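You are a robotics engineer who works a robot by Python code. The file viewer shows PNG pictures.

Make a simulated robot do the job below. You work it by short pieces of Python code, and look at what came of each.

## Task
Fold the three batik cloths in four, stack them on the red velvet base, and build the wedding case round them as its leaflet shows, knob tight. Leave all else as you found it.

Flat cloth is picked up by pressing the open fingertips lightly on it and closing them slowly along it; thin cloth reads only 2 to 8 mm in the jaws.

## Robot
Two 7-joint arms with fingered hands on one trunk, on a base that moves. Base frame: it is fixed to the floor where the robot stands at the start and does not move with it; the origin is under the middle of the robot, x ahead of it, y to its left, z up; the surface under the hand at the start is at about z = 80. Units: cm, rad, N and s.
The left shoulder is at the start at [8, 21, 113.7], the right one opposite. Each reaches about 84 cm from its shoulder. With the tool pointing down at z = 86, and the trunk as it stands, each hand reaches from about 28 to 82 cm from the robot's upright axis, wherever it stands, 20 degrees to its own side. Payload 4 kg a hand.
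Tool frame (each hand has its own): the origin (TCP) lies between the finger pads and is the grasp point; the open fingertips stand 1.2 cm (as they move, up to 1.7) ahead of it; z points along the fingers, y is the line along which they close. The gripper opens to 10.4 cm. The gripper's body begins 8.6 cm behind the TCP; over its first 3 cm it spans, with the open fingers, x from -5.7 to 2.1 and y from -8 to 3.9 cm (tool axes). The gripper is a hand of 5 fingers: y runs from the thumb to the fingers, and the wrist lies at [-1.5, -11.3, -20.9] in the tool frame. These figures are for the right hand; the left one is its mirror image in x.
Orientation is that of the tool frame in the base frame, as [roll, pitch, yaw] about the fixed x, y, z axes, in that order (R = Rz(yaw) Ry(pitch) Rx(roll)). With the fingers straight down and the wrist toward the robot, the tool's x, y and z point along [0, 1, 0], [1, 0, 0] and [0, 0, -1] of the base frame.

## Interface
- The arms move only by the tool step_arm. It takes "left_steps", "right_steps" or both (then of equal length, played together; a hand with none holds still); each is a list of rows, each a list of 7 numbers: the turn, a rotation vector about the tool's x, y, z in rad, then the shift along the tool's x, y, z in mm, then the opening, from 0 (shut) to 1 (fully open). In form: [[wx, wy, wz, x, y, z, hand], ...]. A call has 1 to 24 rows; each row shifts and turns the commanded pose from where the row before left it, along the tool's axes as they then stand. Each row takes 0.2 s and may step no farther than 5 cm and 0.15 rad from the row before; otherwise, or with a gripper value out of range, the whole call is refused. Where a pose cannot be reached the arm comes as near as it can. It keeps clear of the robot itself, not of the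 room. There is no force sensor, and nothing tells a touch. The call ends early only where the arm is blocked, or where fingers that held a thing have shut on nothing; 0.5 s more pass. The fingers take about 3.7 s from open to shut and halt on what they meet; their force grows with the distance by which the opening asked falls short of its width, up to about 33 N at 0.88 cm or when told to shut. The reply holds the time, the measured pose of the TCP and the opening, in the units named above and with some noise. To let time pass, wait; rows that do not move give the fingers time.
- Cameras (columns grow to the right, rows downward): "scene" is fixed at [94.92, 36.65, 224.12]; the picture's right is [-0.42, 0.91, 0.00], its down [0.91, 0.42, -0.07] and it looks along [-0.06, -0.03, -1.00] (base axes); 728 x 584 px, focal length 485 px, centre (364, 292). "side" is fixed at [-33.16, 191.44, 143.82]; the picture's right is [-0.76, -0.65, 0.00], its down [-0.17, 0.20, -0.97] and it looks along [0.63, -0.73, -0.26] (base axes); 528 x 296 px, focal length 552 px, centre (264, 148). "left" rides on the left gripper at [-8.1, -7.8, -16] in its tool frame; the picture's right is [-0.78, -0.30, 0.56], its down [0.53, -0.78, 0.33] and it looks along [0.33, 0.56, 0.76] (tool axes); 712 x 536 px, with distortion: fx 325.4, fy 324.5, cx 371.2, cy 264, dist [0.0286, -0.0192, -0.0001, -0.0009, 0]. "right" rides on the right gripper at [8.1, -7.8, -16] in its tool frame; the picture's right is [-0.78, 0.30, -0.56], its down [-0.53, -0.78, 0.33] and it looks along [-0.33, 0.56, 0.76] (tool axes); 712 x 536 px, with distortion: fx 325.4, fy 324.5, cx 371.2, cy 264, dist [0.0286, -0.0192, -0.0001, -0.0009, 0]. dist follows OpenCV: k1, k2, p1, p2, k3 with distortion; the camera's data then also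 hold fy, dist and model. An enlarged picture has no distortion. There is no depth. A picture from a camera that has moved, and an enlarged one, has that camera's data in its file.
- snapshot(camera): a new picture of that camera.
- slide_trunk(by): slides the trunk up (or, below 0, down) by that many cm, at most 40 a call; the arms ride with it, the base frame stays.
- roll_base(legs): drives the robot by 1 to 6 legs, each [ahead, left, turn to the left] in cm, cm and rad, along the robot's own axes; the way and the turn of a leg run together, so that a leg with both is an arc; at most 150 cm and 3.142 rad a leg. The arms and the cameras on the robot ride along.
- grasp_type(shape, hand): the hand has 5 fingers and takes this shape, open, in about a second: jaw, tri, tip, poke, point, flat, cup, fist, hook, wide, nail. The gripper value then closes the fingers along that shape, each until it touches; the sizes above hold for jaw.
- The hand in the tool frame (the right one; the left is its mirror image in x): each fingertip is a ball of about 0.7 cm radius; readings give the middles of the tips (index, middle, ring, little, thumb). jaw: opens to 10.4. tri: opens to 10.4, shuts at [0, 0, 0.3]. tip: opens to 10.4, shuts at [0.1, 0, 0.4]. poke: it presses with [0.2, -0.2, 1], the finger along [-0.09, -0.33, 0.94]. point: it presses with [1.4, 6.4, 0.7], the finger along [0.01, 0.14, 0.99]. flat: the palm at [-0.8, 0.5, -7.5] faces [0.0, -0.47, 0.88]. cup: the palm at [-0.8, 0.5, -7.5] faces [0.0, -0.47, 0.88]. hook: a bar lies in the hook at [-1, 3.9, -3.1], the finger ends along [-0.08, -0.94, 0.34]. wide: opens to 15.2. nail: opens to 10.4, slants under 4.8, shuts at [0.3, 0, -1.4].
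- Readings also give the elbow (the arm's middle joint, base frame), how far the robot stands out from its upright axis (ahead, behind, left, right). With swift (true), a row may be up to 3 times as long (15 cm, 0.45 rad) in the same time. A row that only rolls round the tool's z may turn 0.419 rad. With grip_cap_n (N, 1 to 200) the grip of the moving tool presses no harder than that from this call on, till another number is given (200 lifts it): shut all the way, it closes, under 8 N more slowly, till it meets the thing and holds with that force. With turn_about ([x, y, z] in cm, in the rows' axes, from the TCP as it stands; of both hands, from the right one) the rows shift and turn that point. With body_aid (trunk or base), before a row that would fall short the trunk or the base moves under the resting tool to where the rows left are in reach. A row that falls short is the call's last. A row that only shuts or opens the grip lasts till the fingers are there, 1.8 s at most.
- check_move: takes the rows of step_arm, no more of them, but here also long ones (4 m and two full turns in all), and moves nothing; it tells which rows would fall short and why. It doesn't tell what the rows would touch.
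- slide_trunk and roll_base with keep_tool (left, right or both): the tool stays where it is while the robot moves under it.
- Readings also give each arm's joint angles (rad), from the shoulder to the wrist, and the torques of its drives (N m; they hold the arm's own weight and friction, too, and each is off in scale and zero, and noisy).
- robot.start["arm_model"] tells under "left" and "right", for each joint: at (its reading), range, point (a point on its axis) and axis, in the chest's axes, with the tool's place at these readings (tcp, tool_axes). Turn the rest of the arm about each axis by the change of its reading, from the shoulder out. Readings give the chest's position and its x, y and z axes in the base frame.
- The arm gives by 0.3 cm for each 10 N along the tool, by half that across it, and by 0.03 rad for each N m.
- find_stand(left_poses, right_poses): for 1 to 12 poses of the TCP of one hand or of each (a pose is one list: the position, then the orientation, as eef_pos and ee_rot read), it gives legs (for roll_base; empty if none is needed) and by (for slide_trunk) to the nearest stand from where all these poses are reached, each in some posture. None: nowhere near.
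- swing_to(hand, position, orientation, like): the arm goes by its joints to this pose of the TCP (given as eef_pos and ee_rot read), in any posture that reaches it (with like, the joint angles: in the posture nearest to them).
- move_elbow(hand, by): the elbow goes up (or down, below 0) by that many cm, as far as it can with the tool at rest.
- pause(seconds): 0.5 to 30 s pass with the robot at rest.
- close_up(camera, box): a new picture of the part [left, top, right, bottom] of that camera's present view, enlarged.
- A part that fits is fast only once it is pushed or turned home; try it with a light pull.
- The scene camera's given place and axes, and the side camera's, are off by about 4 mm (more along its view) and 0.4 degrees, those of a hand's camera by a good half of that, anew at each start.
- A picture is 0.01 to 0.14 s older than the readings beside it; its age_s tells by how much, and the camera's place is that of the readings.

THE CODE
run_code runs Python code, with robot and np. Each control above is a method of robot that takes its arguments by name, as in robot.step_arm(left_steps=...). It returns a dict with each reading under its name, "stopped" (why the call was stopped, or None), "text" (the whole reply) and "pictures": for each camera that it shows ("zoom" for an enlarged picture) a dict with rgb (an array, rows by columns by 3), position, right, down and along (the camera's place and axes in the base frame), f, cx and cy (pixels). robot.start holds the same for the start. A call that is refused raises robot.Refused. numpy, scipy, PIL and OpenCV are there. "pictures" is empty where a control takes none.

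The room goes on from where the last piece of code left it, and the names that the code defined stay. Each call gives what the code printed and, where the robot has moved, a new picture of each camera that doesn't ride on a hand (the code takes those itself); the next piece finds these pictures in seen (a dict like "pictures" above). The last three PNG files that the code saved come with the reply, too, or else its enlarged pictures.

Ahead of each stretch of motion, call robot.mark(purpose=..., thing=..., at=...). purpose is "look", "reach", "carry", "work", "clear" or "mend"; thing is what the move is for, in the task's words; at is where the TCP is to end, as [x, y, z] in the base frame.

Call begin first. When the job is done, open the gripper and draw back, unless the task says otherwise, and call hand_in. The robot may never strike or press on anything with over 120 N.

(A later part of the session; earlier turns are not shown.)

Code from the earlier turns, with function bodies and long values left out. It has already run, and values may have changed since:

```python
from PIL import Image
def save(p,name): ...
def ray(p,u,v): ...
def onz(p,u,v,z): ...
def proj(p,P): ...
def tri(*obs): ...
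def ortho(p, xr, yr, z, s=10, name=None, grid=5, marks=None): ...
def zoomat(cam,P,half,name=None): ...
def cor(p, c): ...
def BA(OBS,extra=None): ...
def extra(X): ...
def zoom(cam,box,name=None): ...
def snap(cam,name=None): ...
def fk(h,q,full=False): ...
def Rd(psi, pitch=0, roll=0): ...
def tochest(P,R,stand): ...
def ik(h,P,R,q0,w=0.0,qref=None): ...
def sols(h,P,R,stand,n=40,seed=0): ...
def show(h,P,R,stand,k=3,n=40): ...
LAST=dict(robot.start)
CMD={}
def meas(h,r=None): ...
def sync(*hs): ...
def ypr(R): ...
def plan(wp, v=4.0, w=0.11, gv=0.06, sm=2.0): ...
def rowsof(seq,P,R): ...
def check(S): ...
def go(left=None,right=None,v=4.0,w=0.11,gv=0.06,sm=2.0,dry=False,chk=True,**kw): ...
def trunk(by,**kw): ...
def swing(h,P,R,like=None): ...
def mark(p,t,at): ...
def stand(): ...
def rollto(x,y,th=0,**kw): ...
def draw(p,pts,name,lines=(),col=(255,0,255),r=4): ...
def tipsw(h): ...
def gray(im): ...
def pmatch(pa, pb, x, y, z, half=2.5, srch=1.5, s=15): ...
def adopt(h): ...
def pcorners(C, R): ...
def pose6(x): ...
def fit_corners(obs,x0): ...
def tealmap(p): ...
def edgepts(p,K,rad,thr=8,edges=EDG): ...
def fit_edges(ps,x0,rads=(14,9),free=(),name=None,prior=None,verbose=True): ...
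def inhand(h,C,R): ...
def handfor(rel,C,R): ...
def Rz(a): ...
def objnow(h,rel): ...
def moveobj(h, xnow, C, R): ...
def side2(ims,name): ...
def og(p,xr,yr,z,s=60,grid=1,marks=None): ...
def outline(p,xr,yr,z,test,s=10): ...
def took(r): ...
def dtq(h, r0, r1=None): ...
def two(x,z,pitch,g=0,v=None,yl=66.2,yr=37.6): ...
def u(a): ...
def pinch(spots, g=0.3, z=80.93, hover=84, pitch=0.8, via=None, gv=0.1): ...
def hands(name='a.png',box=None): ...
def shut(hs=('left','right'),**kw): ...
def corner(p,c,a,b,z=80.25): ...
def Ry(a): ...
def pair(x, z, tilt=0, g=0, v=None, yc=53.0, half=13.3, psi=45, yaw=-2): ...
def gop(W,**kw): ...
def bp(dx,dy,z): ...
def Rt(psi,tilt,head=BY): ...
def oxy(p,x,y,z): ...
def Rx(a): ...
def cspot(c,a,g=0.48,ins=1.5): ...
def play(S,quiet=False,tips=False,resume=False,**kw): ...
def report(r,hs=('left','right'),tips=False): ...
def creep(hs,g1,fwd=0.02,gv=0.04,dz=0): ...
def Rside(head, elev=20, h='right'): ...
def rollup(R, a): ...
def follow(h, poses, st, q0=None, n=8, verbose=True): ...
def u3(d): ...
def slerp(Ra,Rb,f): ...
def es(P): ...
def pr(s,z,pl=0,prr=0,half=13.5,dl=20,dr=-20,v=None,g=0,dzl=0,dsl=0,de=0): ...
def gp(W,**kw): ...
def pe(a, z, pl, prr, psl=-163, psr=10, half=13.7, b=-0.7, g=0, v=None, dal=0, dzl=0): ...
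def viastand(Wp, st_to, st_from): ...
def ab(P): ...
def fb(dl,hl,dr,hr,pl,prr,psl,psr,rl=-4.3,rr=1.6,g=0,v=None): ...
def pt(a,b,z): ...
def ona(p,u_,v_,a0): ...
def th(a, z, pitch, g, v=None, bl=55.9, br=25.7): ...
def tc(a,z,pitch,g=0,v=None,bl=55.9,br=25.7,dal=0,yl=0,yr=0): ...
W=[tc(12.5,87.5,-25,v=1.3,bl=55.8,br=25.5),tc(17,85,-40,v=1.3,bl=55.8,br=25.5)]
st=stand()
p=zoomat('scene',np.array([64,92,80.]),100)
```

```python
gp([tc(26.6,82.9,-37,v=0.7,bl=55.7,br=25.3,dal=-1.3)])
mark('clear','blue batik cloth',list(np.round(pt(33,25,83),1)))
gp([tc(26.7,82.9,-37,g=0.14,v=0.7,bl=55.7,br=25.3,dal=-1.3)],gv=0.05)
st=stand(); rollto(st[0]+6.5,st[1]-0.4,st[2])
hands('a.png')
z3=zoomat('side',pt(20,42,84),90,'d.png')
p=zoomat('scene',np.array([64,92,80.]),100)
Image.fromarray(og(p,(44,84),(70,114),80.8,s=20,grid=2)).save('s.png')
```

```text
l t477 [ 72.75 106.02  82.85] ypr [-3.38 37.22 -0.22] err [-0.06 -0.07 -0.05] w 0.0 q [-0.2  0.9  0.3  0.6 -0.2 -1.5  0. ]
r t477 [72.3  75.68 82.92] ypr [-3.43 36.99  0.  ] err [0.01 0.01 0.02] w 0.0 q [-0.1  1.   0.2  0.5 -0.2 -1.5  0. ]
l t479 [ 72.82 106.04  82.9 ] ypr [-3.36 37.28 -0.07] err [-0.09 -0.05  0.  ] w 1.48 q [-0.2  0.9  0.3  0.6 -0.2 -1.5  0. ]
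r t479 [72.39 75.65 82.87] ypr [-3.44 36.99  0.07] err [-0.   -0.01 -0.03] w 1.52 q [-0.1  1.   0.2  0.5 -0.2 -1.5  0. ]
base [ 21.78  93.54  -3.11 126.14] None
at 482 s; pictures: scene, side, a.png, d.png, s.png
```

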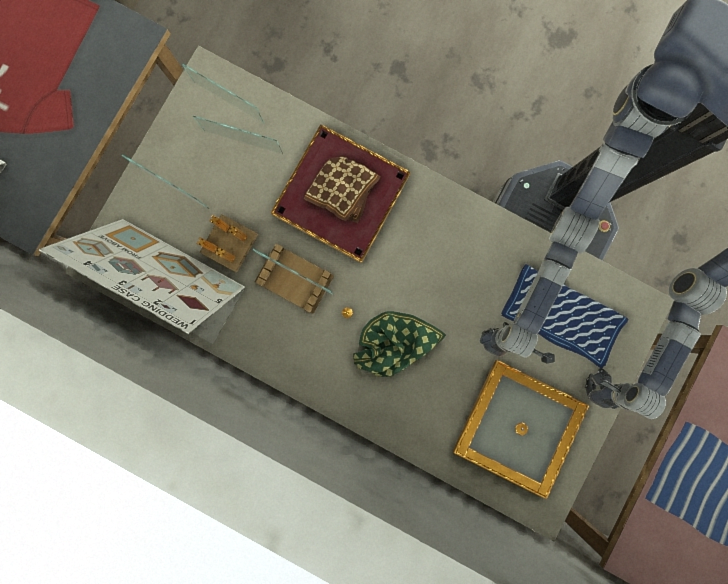

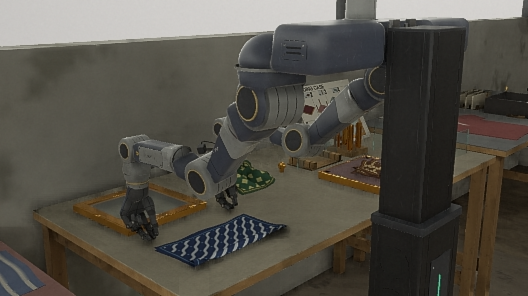

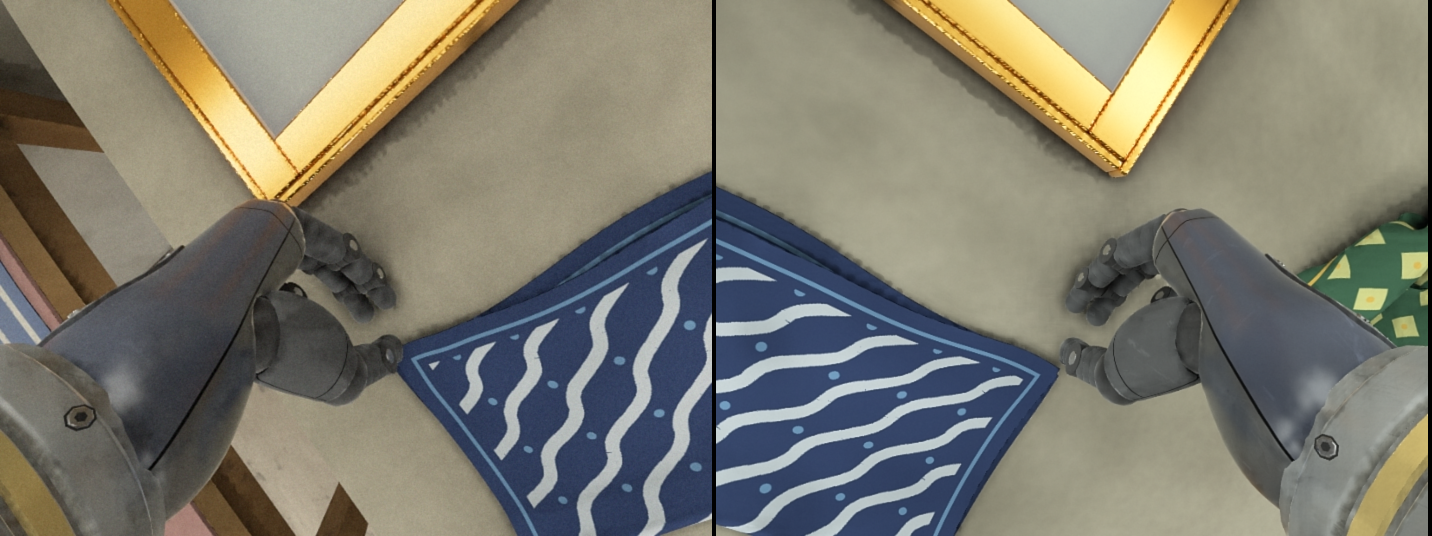

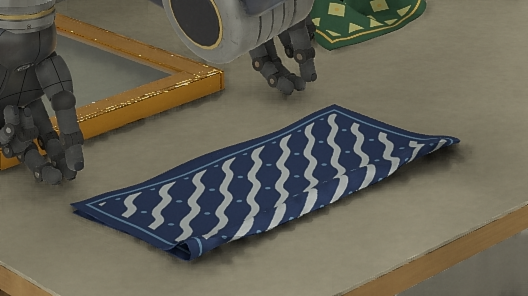

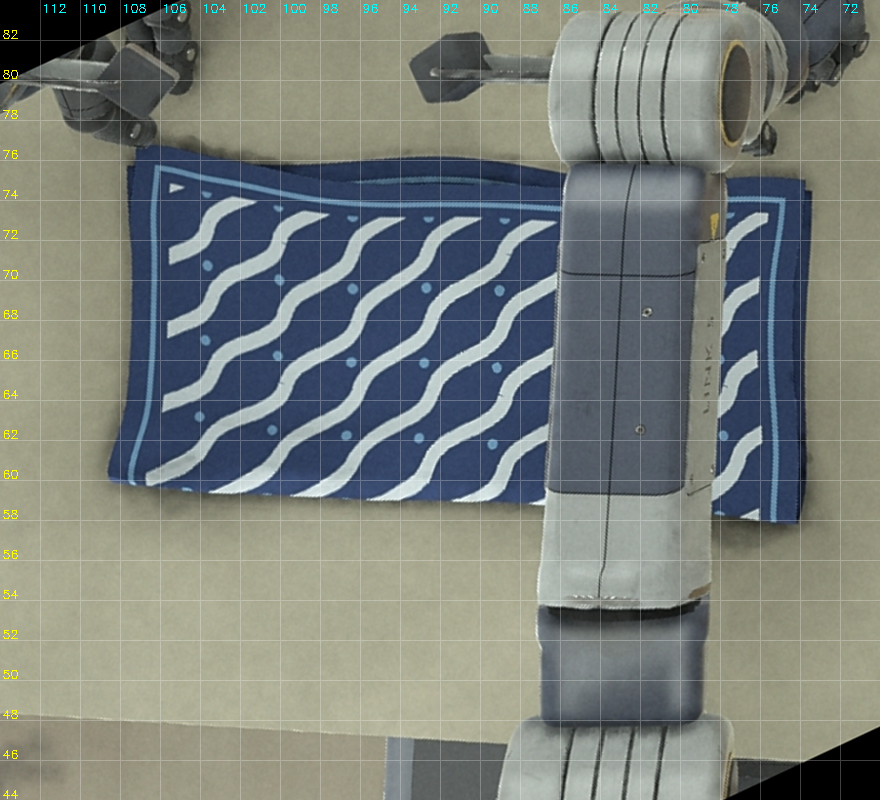

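```python
SC=np.array([67.5,91.2,0]); st=stand()
Lpark=(np.array([62.,120,102]),Rd(-25,8),0.3)
Lup=(CMD['left'][0]+[-1,1,7],Rd(-8,-28),0.2); Rup=(CMD['right'][0]+[-1,1,7],Rd(10,-25),0.3)
Rpre=(SC+[0,0,88],Rd(87,1),1.0)
follow('right',[Rup[:2],Rpre[:2],(SC+[0,0,80.9],Rd(87,1))],st); follow('left',[Lup[:2],Lpark[:2]],st)
mark('reach','blue batik cloth',list(SC+[0,0,80.9]))
go(left=[Lup,Lpark],right=[Rup,Rpre],v=3,gv=0.055,resume=True)
print(LAST['left_elbow'],LAST['right_elbow'])
go(right=[(SC+[0,0,82.2],Rd(87,1),1.0,2.5),(SC+[0,0,80.92],Rd(87,1),1.0,0.5)],tips=True,grip_cap_n=10)
creep(('right',),0.45,fwd=0.3,gv=0.045)
r=snap('right','r.png')
z3=zoomat('side',SC+[0,0,83],80,'d.png')
```

```text
r [77.9 76.3 89.8] err 0.00 margin 0.38 (j6) [-0.2  0.8  0.2  1.1 -0.1 -1.6 -0.2]
r [67.5 91.2 88. ] err 0.00 margin 0.33 (j6) [-0.3  0.5  0.2  1.4  0.6 -1.7 -1.3]
r [67.5 91.2 80.9] err 0.00 margin 0.51 (j6) [-0.3  0.4  0.2  1.2  0.6 -1.5 -1.4]
l [ 78.4 106.8  89.9] err 0.00 margin 0.32 (j6) [-0.2  0.8  0.2  1.1 -0.2 -1.7 -0.1]
l [ 62. 120. 102.] err 0.00 margin 0.01 (j6) [ 0.1  0.3  0.6  2.2  0.6 -2.  -0.7]
l t487 [ 61.97 120.01 101.96] ypr [-25.11  -7.88   0.17] err [-0.03  0.01 -0.04] w 3.04 q [ 0.1  0.3  0.6  2.2  0.6 -2.  -0.7]
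r t487 [67.47 91.19 88.02] ypr [86.93 -1.01  0.11] err [-0.03 -0.01  0.02] w 9.88 q [-0.3  0.5  0.1  1.4  0.6 -1.7 -1.2]
[38.0, 113.7, 97.0] [40.1, 75.6, 98.6]
r t489 [67.5  91.27 81.19] ypr [86.82 -1.29 -0.11] err [0.   0.07 0.27] w 9.96 q [-0.3  0.4  0.1  1.2  0.6 -1.5 -1.4]
   tips [0.86, 5.94, 0.3] [-0.89, 5.87, 0.47] [-0.01, -5.95, 0.1]
r t492 [67.63 92.2  81.26] ypr [86.93 -1.12  0.  ] err [0.09 0.14 0.34] w 4.0 q [-0.3  0.4  0.1  1.2  0.6 -1.5 -1.4]
   tips [0.83, 2.74, 0.26] [-0.87, 2.55, 0.13] [0.08, -1.89, 0.02]
at 492 s; pictures: scene, side, r.png, d.png
```

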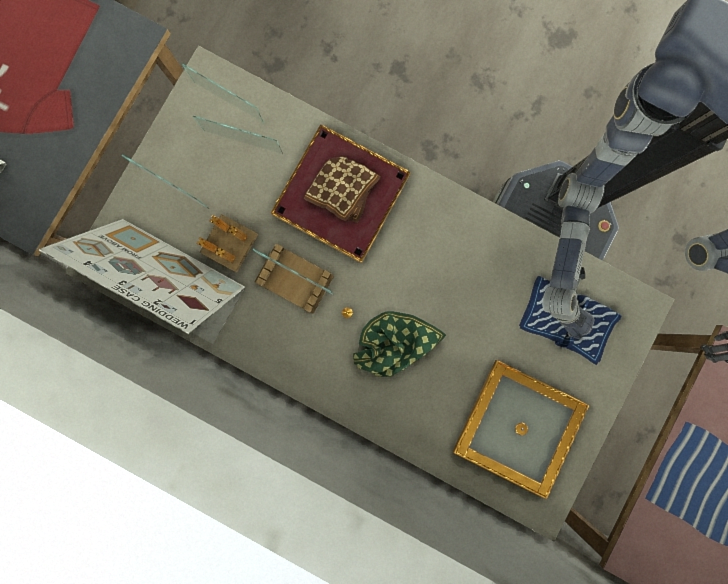

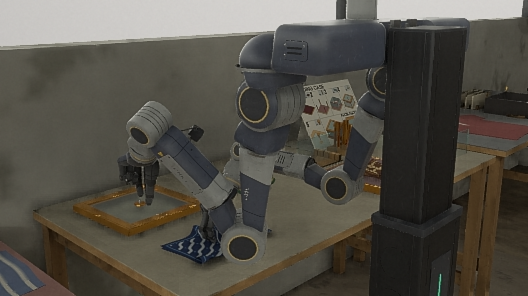

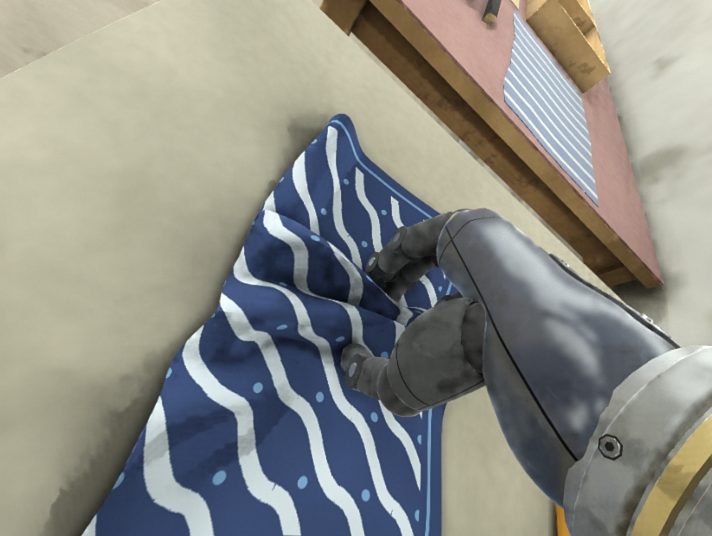

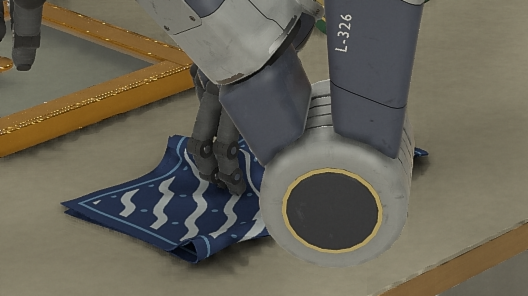

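```python
zr=zoom('right',[200,170,470,420],'r.png')
p=zoomat('scene',SC+[0,0,81],60,'s.png')
z3=zoomat('side',SC+[5,0,82],35,'d.png')
```

```text
at 492 s; pictures: r.png, s.png, d.png
```

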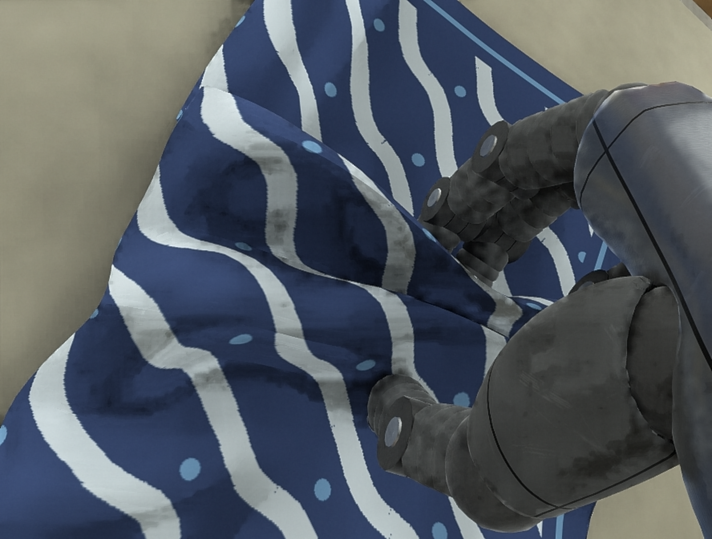

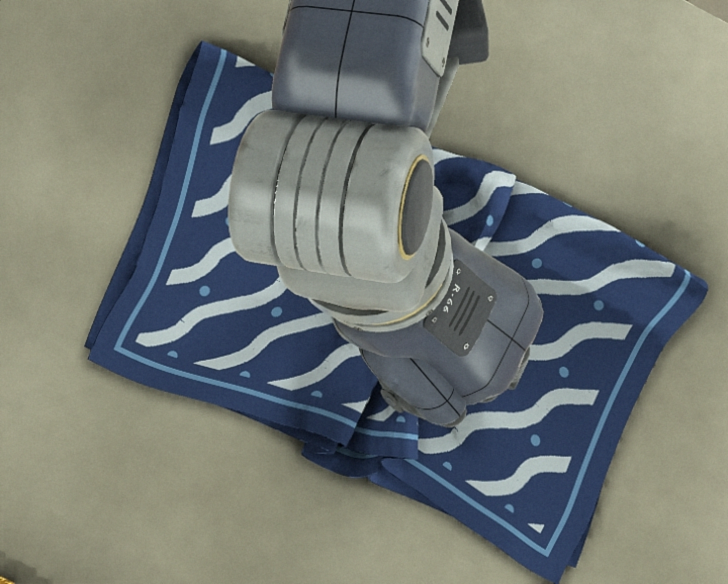

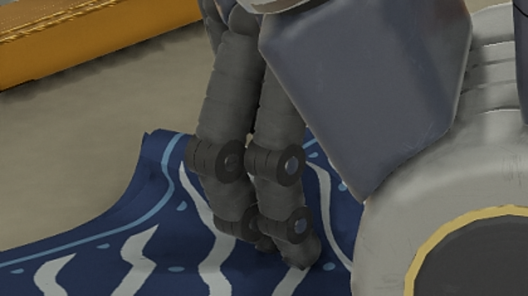

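```python
D=tri((zr,312,146),(p,490,220)); print(D)
def rayv(p_,u_,v_):
    d=ray(p_,u_,v_); return d[1] if isinstance(d,tuple) else d
def onx(p_,u_,v_,x0):
    o=np.array(p_['position']); d=rayv(p_,u_,v_); return o+d*(x0-o[0])/d[0]
x0=D[0][0]
for n,uv in [('A',(190,468)),('B',(240,338)),('C',(243,245)),('D',(312,146)),('E',(330,88))]:
    print(n,np.round(onx(zr,*uv,x0),1),np.round(onz(zr,*uv,80.8),1))
for n,uv in [('A2',(322,488)),('B2',(365,365)),('D2',(428,233)),('E2',(418,158))]:
    print(n,np.round(onx(zr,*uv,x0+3.6),1),np.round(onz(zr,*uv,80.6),1))
print(tipsw('right'))
```

```text
(array([62.28, 94.15, 83.59]), [0.08, 0.08])
A [62.3 86.3 85.1] [63.4 87.  80.8]
B [62.3 88.7 84.7] [63.3 90.1 80.8]
C [62.3 92.  81.3] [62.4 92.3 80.8]
D [62.3 94.  83.7] [63.  96.  80.8]
E [62.3 96.4 82.9] [62.7 98.2 80.8]
A2 [65.9 87.4 82.3] [66.6 87.7 80.6]
B2 [65.9 90.2 82.5] [66.7 90.9 80.6]
D2 [65.9 93.6 83.7] [67.4 95.6 80.6]
E2 [65.9 97.1 81.6] [66.3 97.9 80.6]
[[66.95 94.99 81.05]
 [68.64 94.7  81.18]
 [70.08 91.5  87.81]
 [71.34 91.28 88.27]
 [67.45 90.32 81.2 ]]
at 492 s; pictures: none, as the robot has not moved
```

```python
mark('mend','blue batik cloth',list(SC+[0,0,80.9]))
creep(('right',),1.0,fwd=0.3,gv=0.055)
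go(right=[(SC+[0,0,83.2],Rd(87,1),0.9,1.0),(SC+[0,-0.1,83.0],Rd(87,1),0.62,0.3)],gv=0.055,resume=True)
zr=zoom('right',[200,170,470,420],'r.png')
p=zoomat('scene',SC+[0,0,81],70,'s.png')
```

```text
r t496 [67.51 91.3  81.12] ypr [86.7  -1.29 -0.11] err [0.01 0.1  0.2 ] w 9.84 q [-0.3  0.4  0.1  1.2  0.6 -1.5 -1.4]
   tips [0.95, 5.78, 0.28] [-0.87, 6.12, 0.36] [0.15, -6.29, -0.02]
r t500 [67.43 91.14 83.05] ypr [86.81 -1.01  0.11] err [-0.07  0.04  0.05] w 6.4 q [-0.3  0.4  0.1  1.3  0.6 -1.5 -1.3]
at 500 s; pictures: scene, side, r.png, s.png
```

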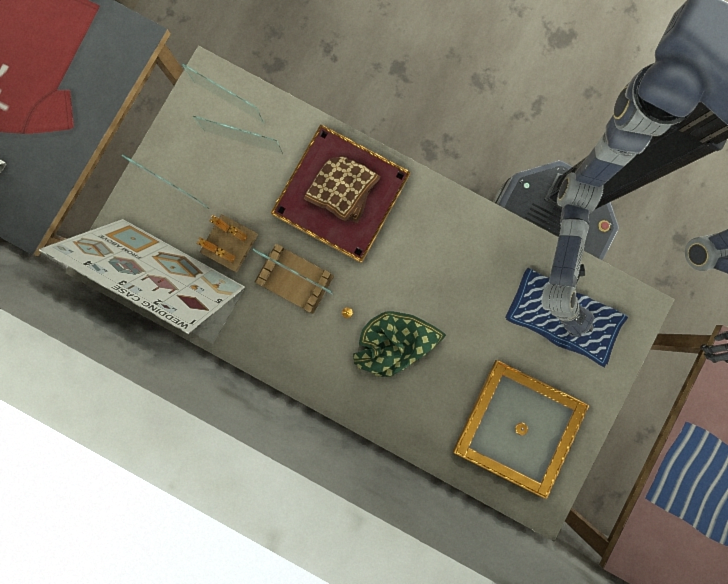

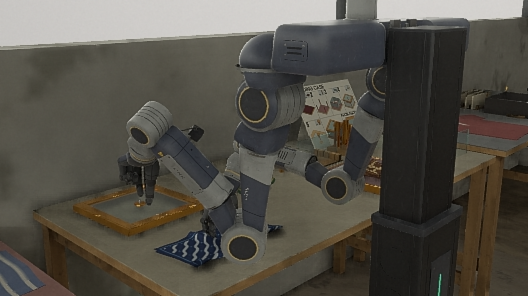

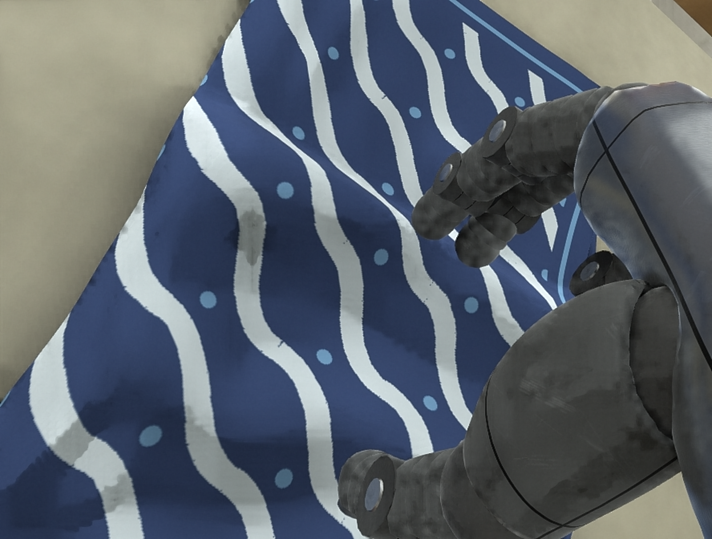

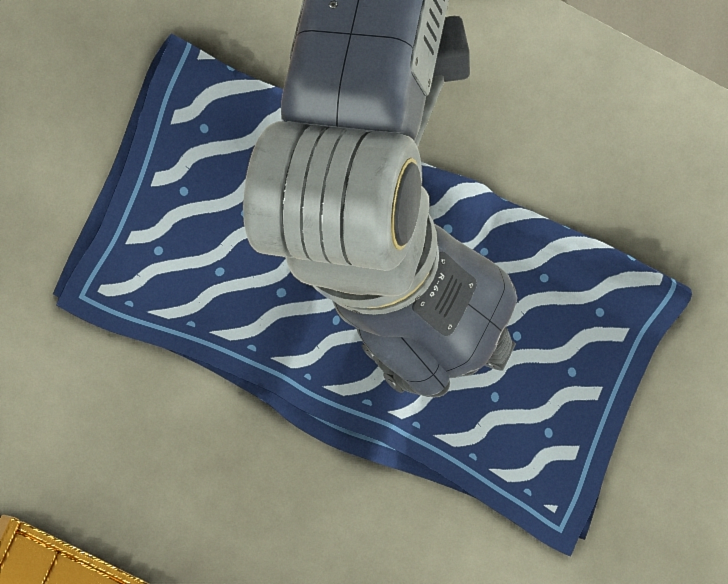

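```python
cs=[onz(p,*uv,z_) for uv,z_ in [((57,303),80.3),((172,35),81),((690,290),81),((578,548),80.3)]]
print(np.round(cs,1),np.mean(cs,0))
SC=np.mean(cs,0)*[1,1,0]+[0.3,0.2,0]
go(right=[(SC+[0,0,82.0],Rd(87,1),0.62,1.0),(SC+[0,0,80.95],Rd(87,1),0.62,0.5)],tips=True,grip_cap_n=10)
creep(('right',),0.3,fwd=0.3,gv=0.04)
zr=zoom('right',[200,170,470,420],'r.png')
p=zoomat('scene',SC+[0,0,81],70,'s.png')
```

```text
[[ 75.4  75.6  80.3]
 [ 58.6  75.2  81. ]
 [ 59.5 108.   81. ]
 [ 75.5 108.2  80.3]] [67.25 91.74 80.65]
r t502 [67.57 92.03 81.35] ypr [86.87 -0.78 -0.11] err [0.02 0.09 0.4 ] w 6.44 q [-0.3  0.4  0.1  1.2  0.6 -1.5 -1.4]
   tips [0.85, 3.95, 0.32] [-0.87, 3.93, 0.37] [-0.03, -4.11, 0.33]
r t505 [67.56 92.56 81.34] ypr [86.82 -1.12 -0.11] err [-0.02  0.12  0.39] w 3.24 q [-0.3  0.4  0.1  1.2  0.6 -1.5 -1.3]
   tips [0.83, 2.13, 0.42] [-0.92, 2.18, 0.35] [-0.05, -2.28, 0.16]
at 505 s; pictures: scene, side, r.png, s.png
```

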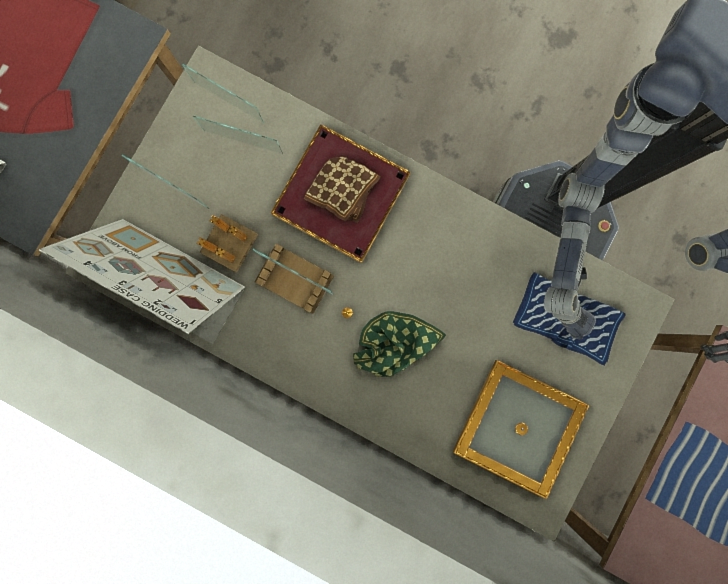

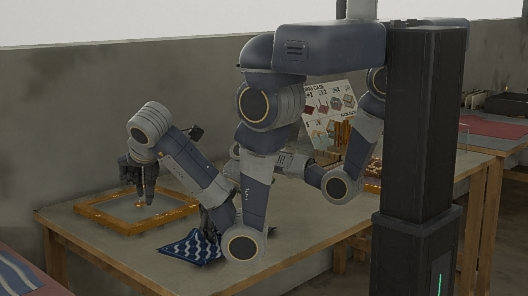

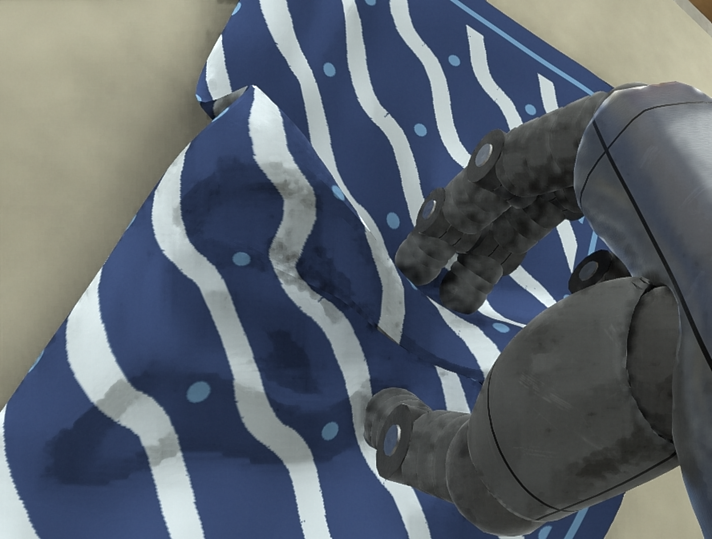

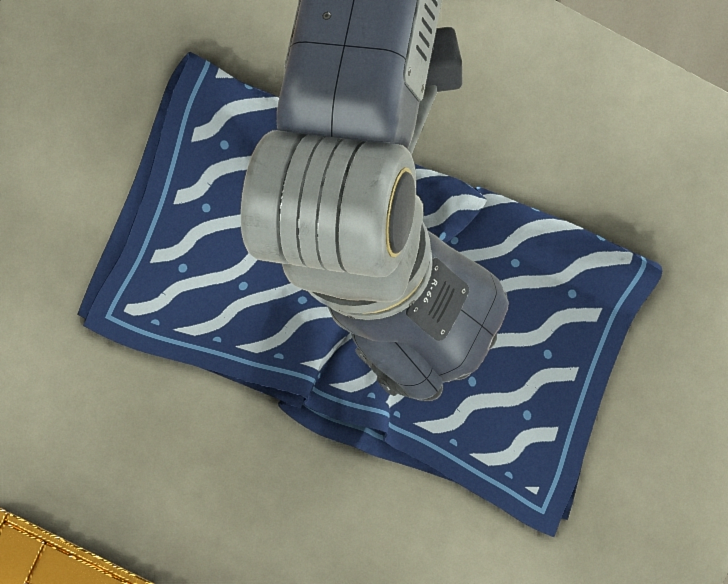

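```python
for n,uv,x_ in [('r1',(198,392),62.4),('r1',(240,258),62.4),('r1',(338,192),62.4),('r1',(329,69),62.4),('r2',(330,430),66),('r2',(392,220),66),('r2',(420,130),66),('r3',(501,328),69.7)]:
    print(n,uv,np.round(onx(zr,*uv,x_),1),np.round(onz(zr,*uv,80.6),1))
zr=zoom('right',[280,230,420,380],'r.png')
p=zoomat('scene',np.array([73,92,82.]),22,'s.png')
p2=zoomat('scene',np.array([62,93,82.]),22,'d.png')
```

```text
r1 (198, 392) [62.4 88.5 82.7] [62.9 89.  80.6]
r1 (240, 258) [62.4 92.3 80.8] [62.4 92.4 80.6]
r1 (338, 192) [62.4 91.9 86.5] [64.2 95.7 80.6]
r1 (329, 69) [62.4 99.1 81. ] [62.5 99.4 80.6]
r2 (330, 430) [66.  89.2 81.4] [66.3 89.4 80.6]
r2 (392, 220) [66.  95.6 80.9] [66.1 95.8 80.6]
r2 (420, 130) [66.  99.3 80.7] [66.  99.4 80.6]
r3 (501, 328) [69.7 93.5 82.2] [70.8 94.4 80.6]
at 505 s; pictures: r.png, s.png, d.png
```

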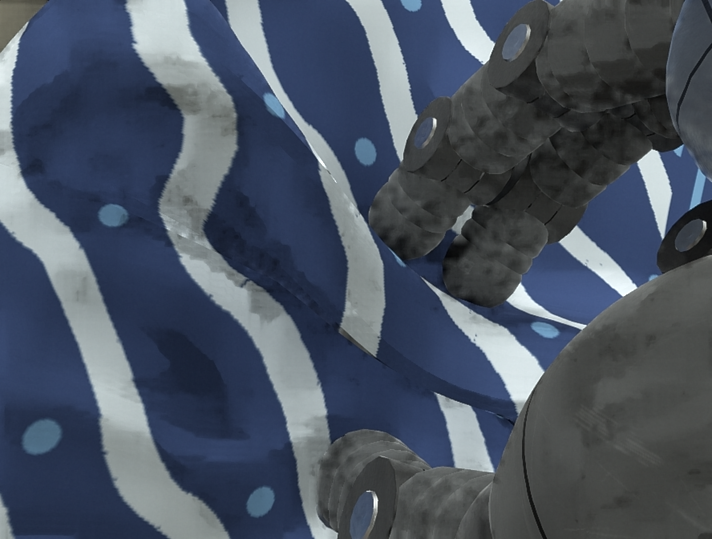

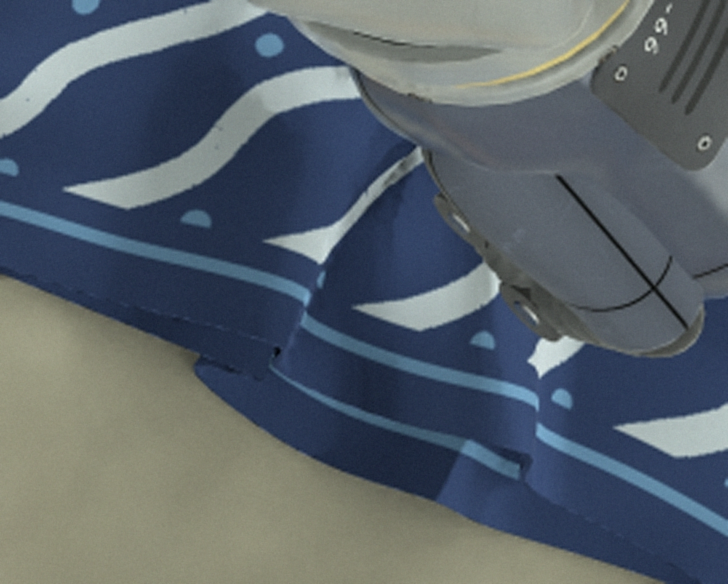

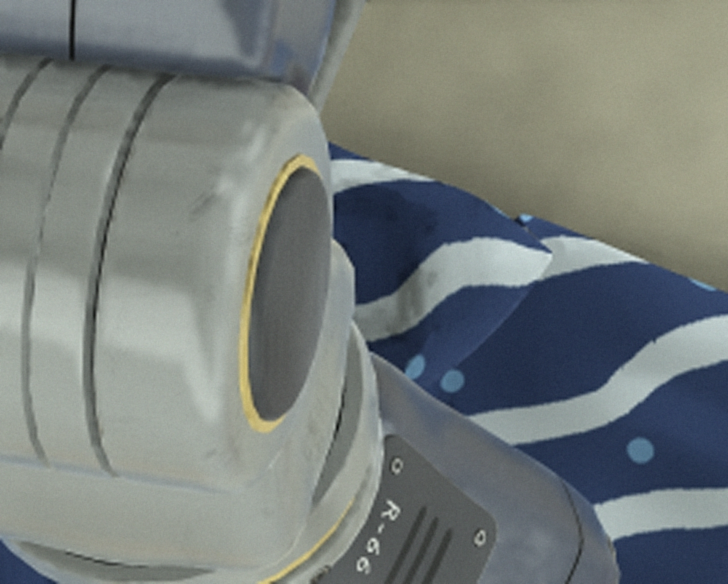

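```python
creep(('right',),0.0,fwd=0.3,gv=0.04)
shut(('right',),grip_cap_n=10)
P0=CMD['right'][0].copy()
mark('carry','blue batik cloth',list(np.round(bp(5,0,88),1)))
go(right=[(P0+[0,0,3],Rd(87,1),0,0.8),(P0+[0,0,8],Rd(87,1),0,1.5)],resume=True,tips=True)
zr=zoom('right',[170,170,500,450],'r.png')
p=zoomat('scene',SC+[0,0,84],70,'s.png')
z3=zoomat('side',SC+[0,0,85],60,'d.png')
```

```text
r t508 [67.61 92.9  81.26] ypr [86.82 -1.12 -0.11] err [ 0.01 -0.01  0.31] w 1.96 q [-0.3  0.4  0.1  1.2  0.6 -1.5 -1.3]
   tips [0.78, 1.38, 0.26] [-0.9, 1.33, 0.33] [0.07, -1.13, 0.16]
r t508 [67.61 92.91 81.28] ypr [86.82 -1.12 -0.11] err [0.01 0.   0.33] w 1.88 q [-0.3  0.4  0.1  1.2  0.6 -1.5 -1.3]
   tips [0.85, 1.26, 0.22] [-0.9, 1.33, 0.33] [0.07, -1.13, 0.16]
r t510 [67.57 92.95 88.99] ypr [86.87 -1.01  0.  ] err [-0.03  0.04  0.04] w 1.16 q [-0.4  0.5  0.1  1.4  0.6 -1.7 -1.2]
   tips [0.81, 1.04, 0.3] [-0.88, 0.89, 0.13] [0.04, -0.66, 0.09]
at 511 s; pictures: scene, side, r.png, s.png, d.png
```

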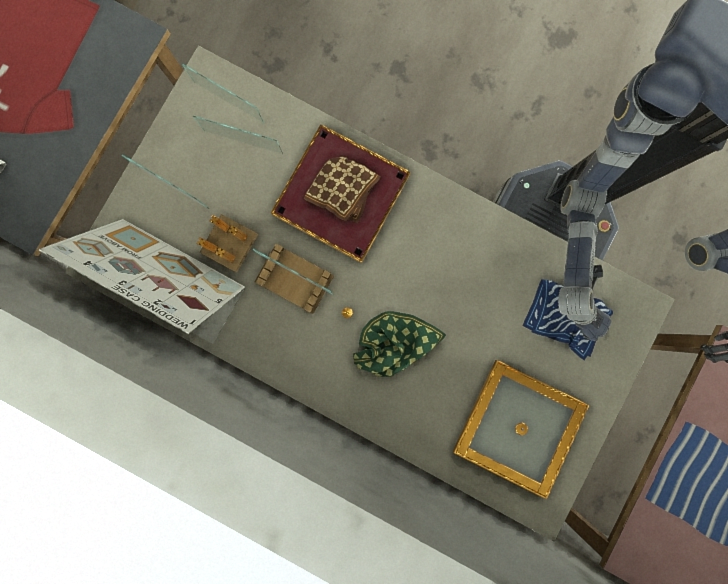

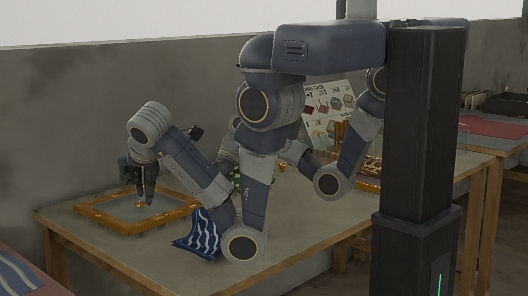

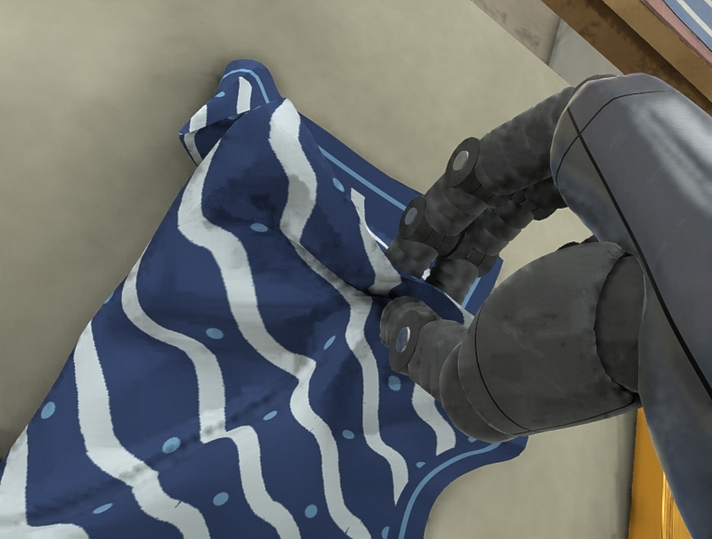

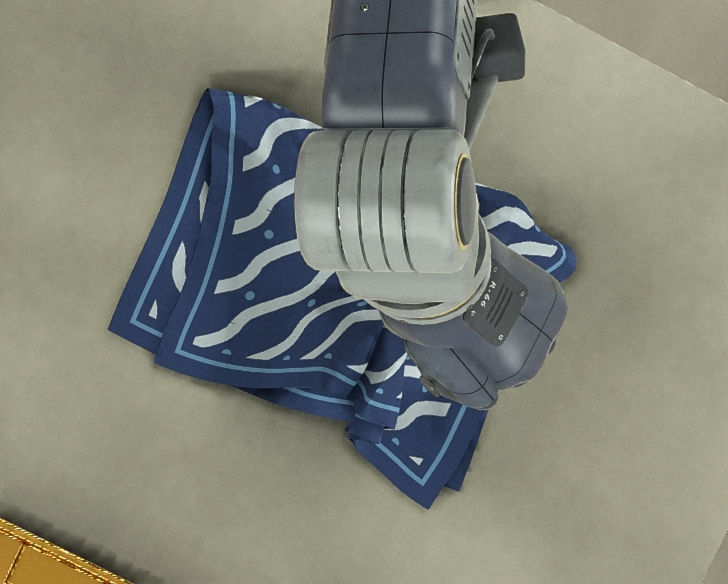

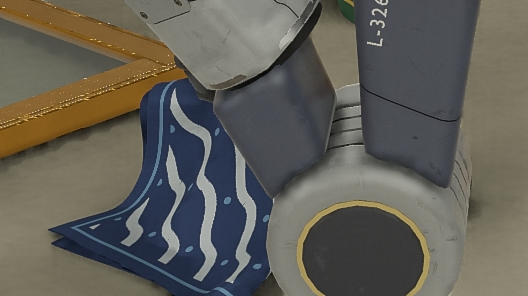

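```python
l=snap('left','l.png')
p=zoomat('scene',np.array([74,91,83.]),30,'s.png')
zr=snap('right','r.png')
```

```text
at 511 s; pictures: l.png, s.png, r.png
```

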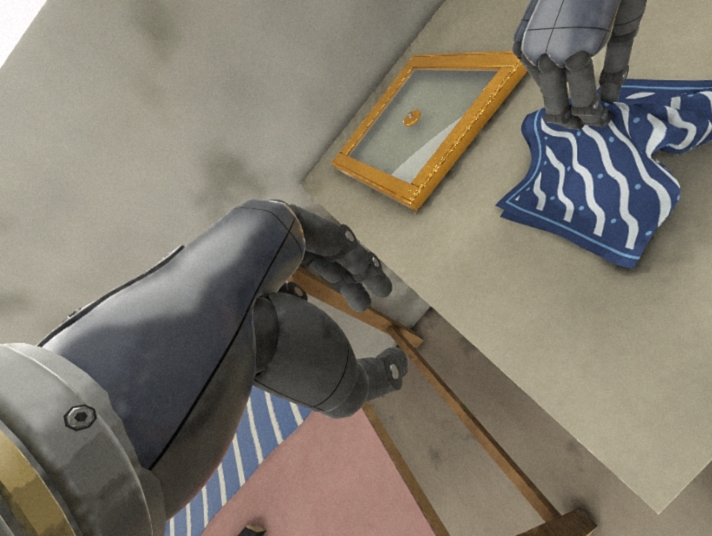

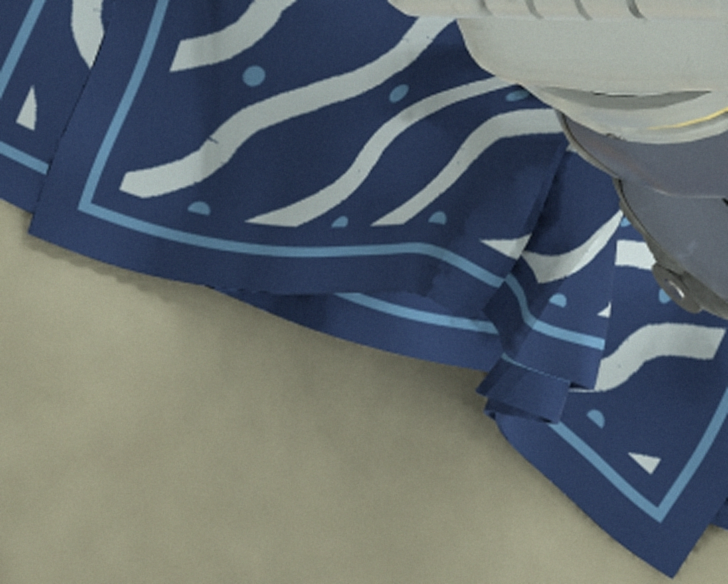

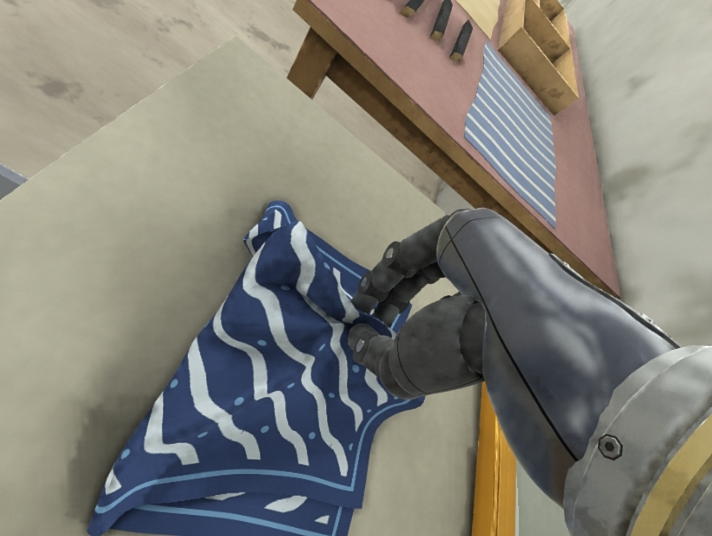

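```python
go(right=[(P0+[0,-1,19.5],Rd(75,3),0,1.8)],resume=True,tips=True)
l=zoom('left',[470,0,712,220],'l.png')
zr=snap('right','r.png')
z3=zoomat('side',P0+[0,0,12],70,'d.png')
```

```text
r t513 [ 67.59  91.89 100.51] ypr [75.13 -2.78 -0.11] err [-0.01 -0.02  0.06] w 0.72 q [-0.4  0.6  0.2  1.6  0.6 -1.9 -0.9]
   tips [0.77, 0.87, 0.32] [-0.86, 0.73, 0.34] [0.04, -0.66, 0.09]
at 514 s; pictures: scene, side, l.png, r.png, d.png
```

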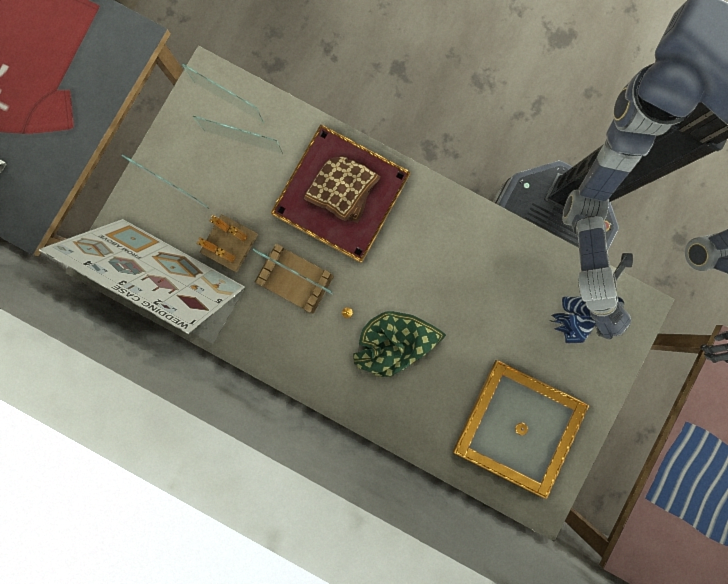

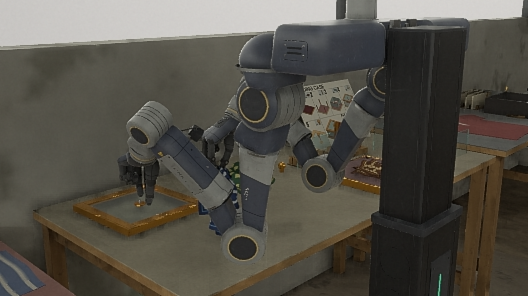

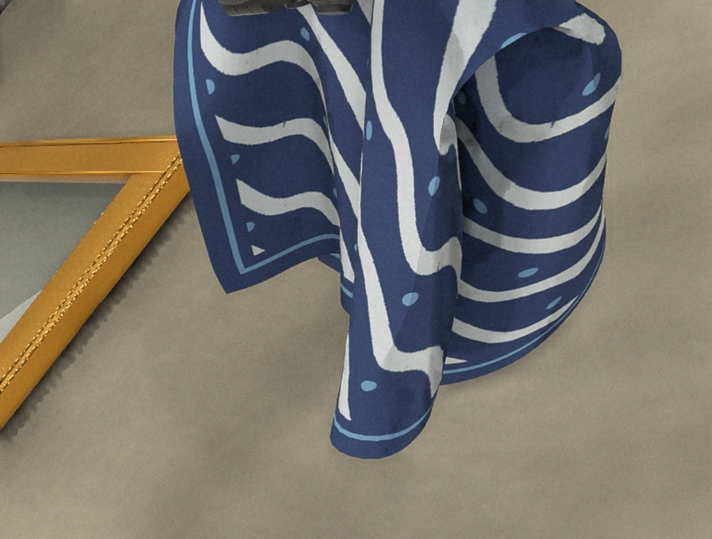

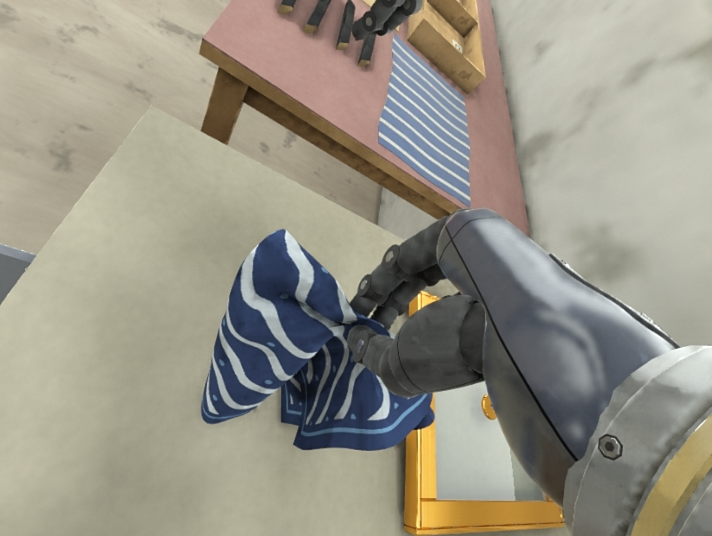

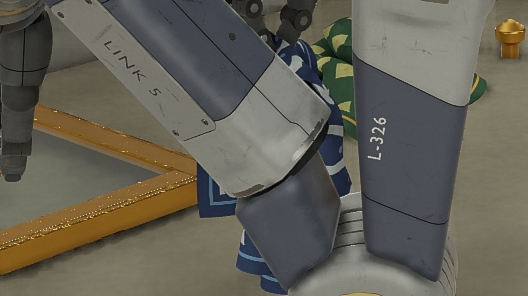

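```python
p=zoomat('scene',np.array([68,90,92.]),42,'s.png')
zr=zoom('right',[170,200,470,470],'r.png')
z3=zoomat('side',P0+[0,0,9],50,'d.png')
```

```text
at 515 s; pictures: s.png, r.png, d.png
```

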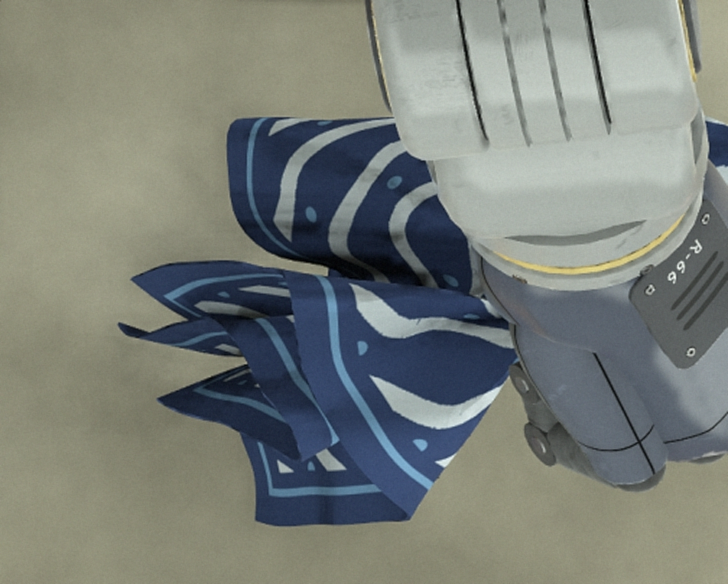

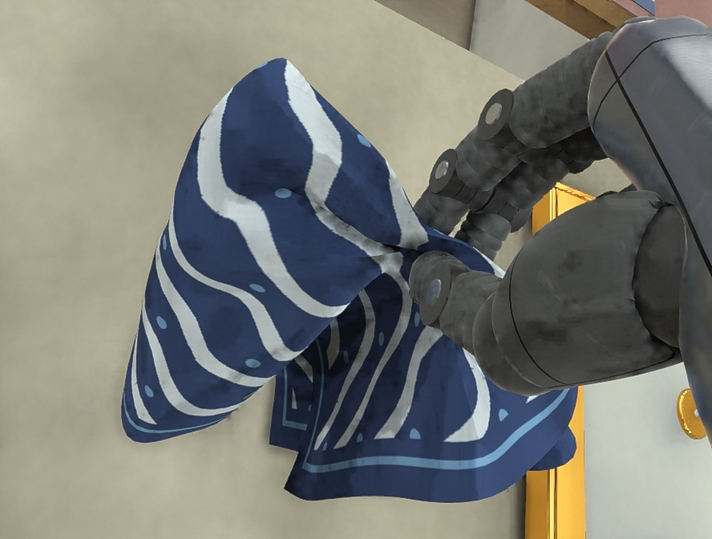

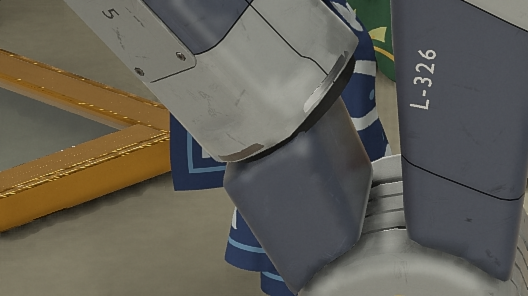

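```python
mark('mend','blue batik cloth',[64,92,85])
go(right=[(np.array([68.5,92,96.5]),Rd(82,1),0,1.2),(np.array([66.5,92,92.5]),Rd(87,0),0,1.0),(np.array([65,92,89]),Rd(87,0),0,1.0)],resume=True)
p=zoomat('scene',np.array([67,91,84.]),60,'s.png')
zr=snap('right','r.png')
l=zoom('left',[470,0,712,290],'l.png')
```

```text
r t518 [64.94 91.99 89.04] ypr [86.99 -0.09 -0.  ] err [-0.06 -0.01  0.04] w 0.72 q [-0.4  0.4  0.1  1.5  0.6 -1.7 -1.2]
at 518 s; pictures: scene, side, s.png, r.png, l.png
```

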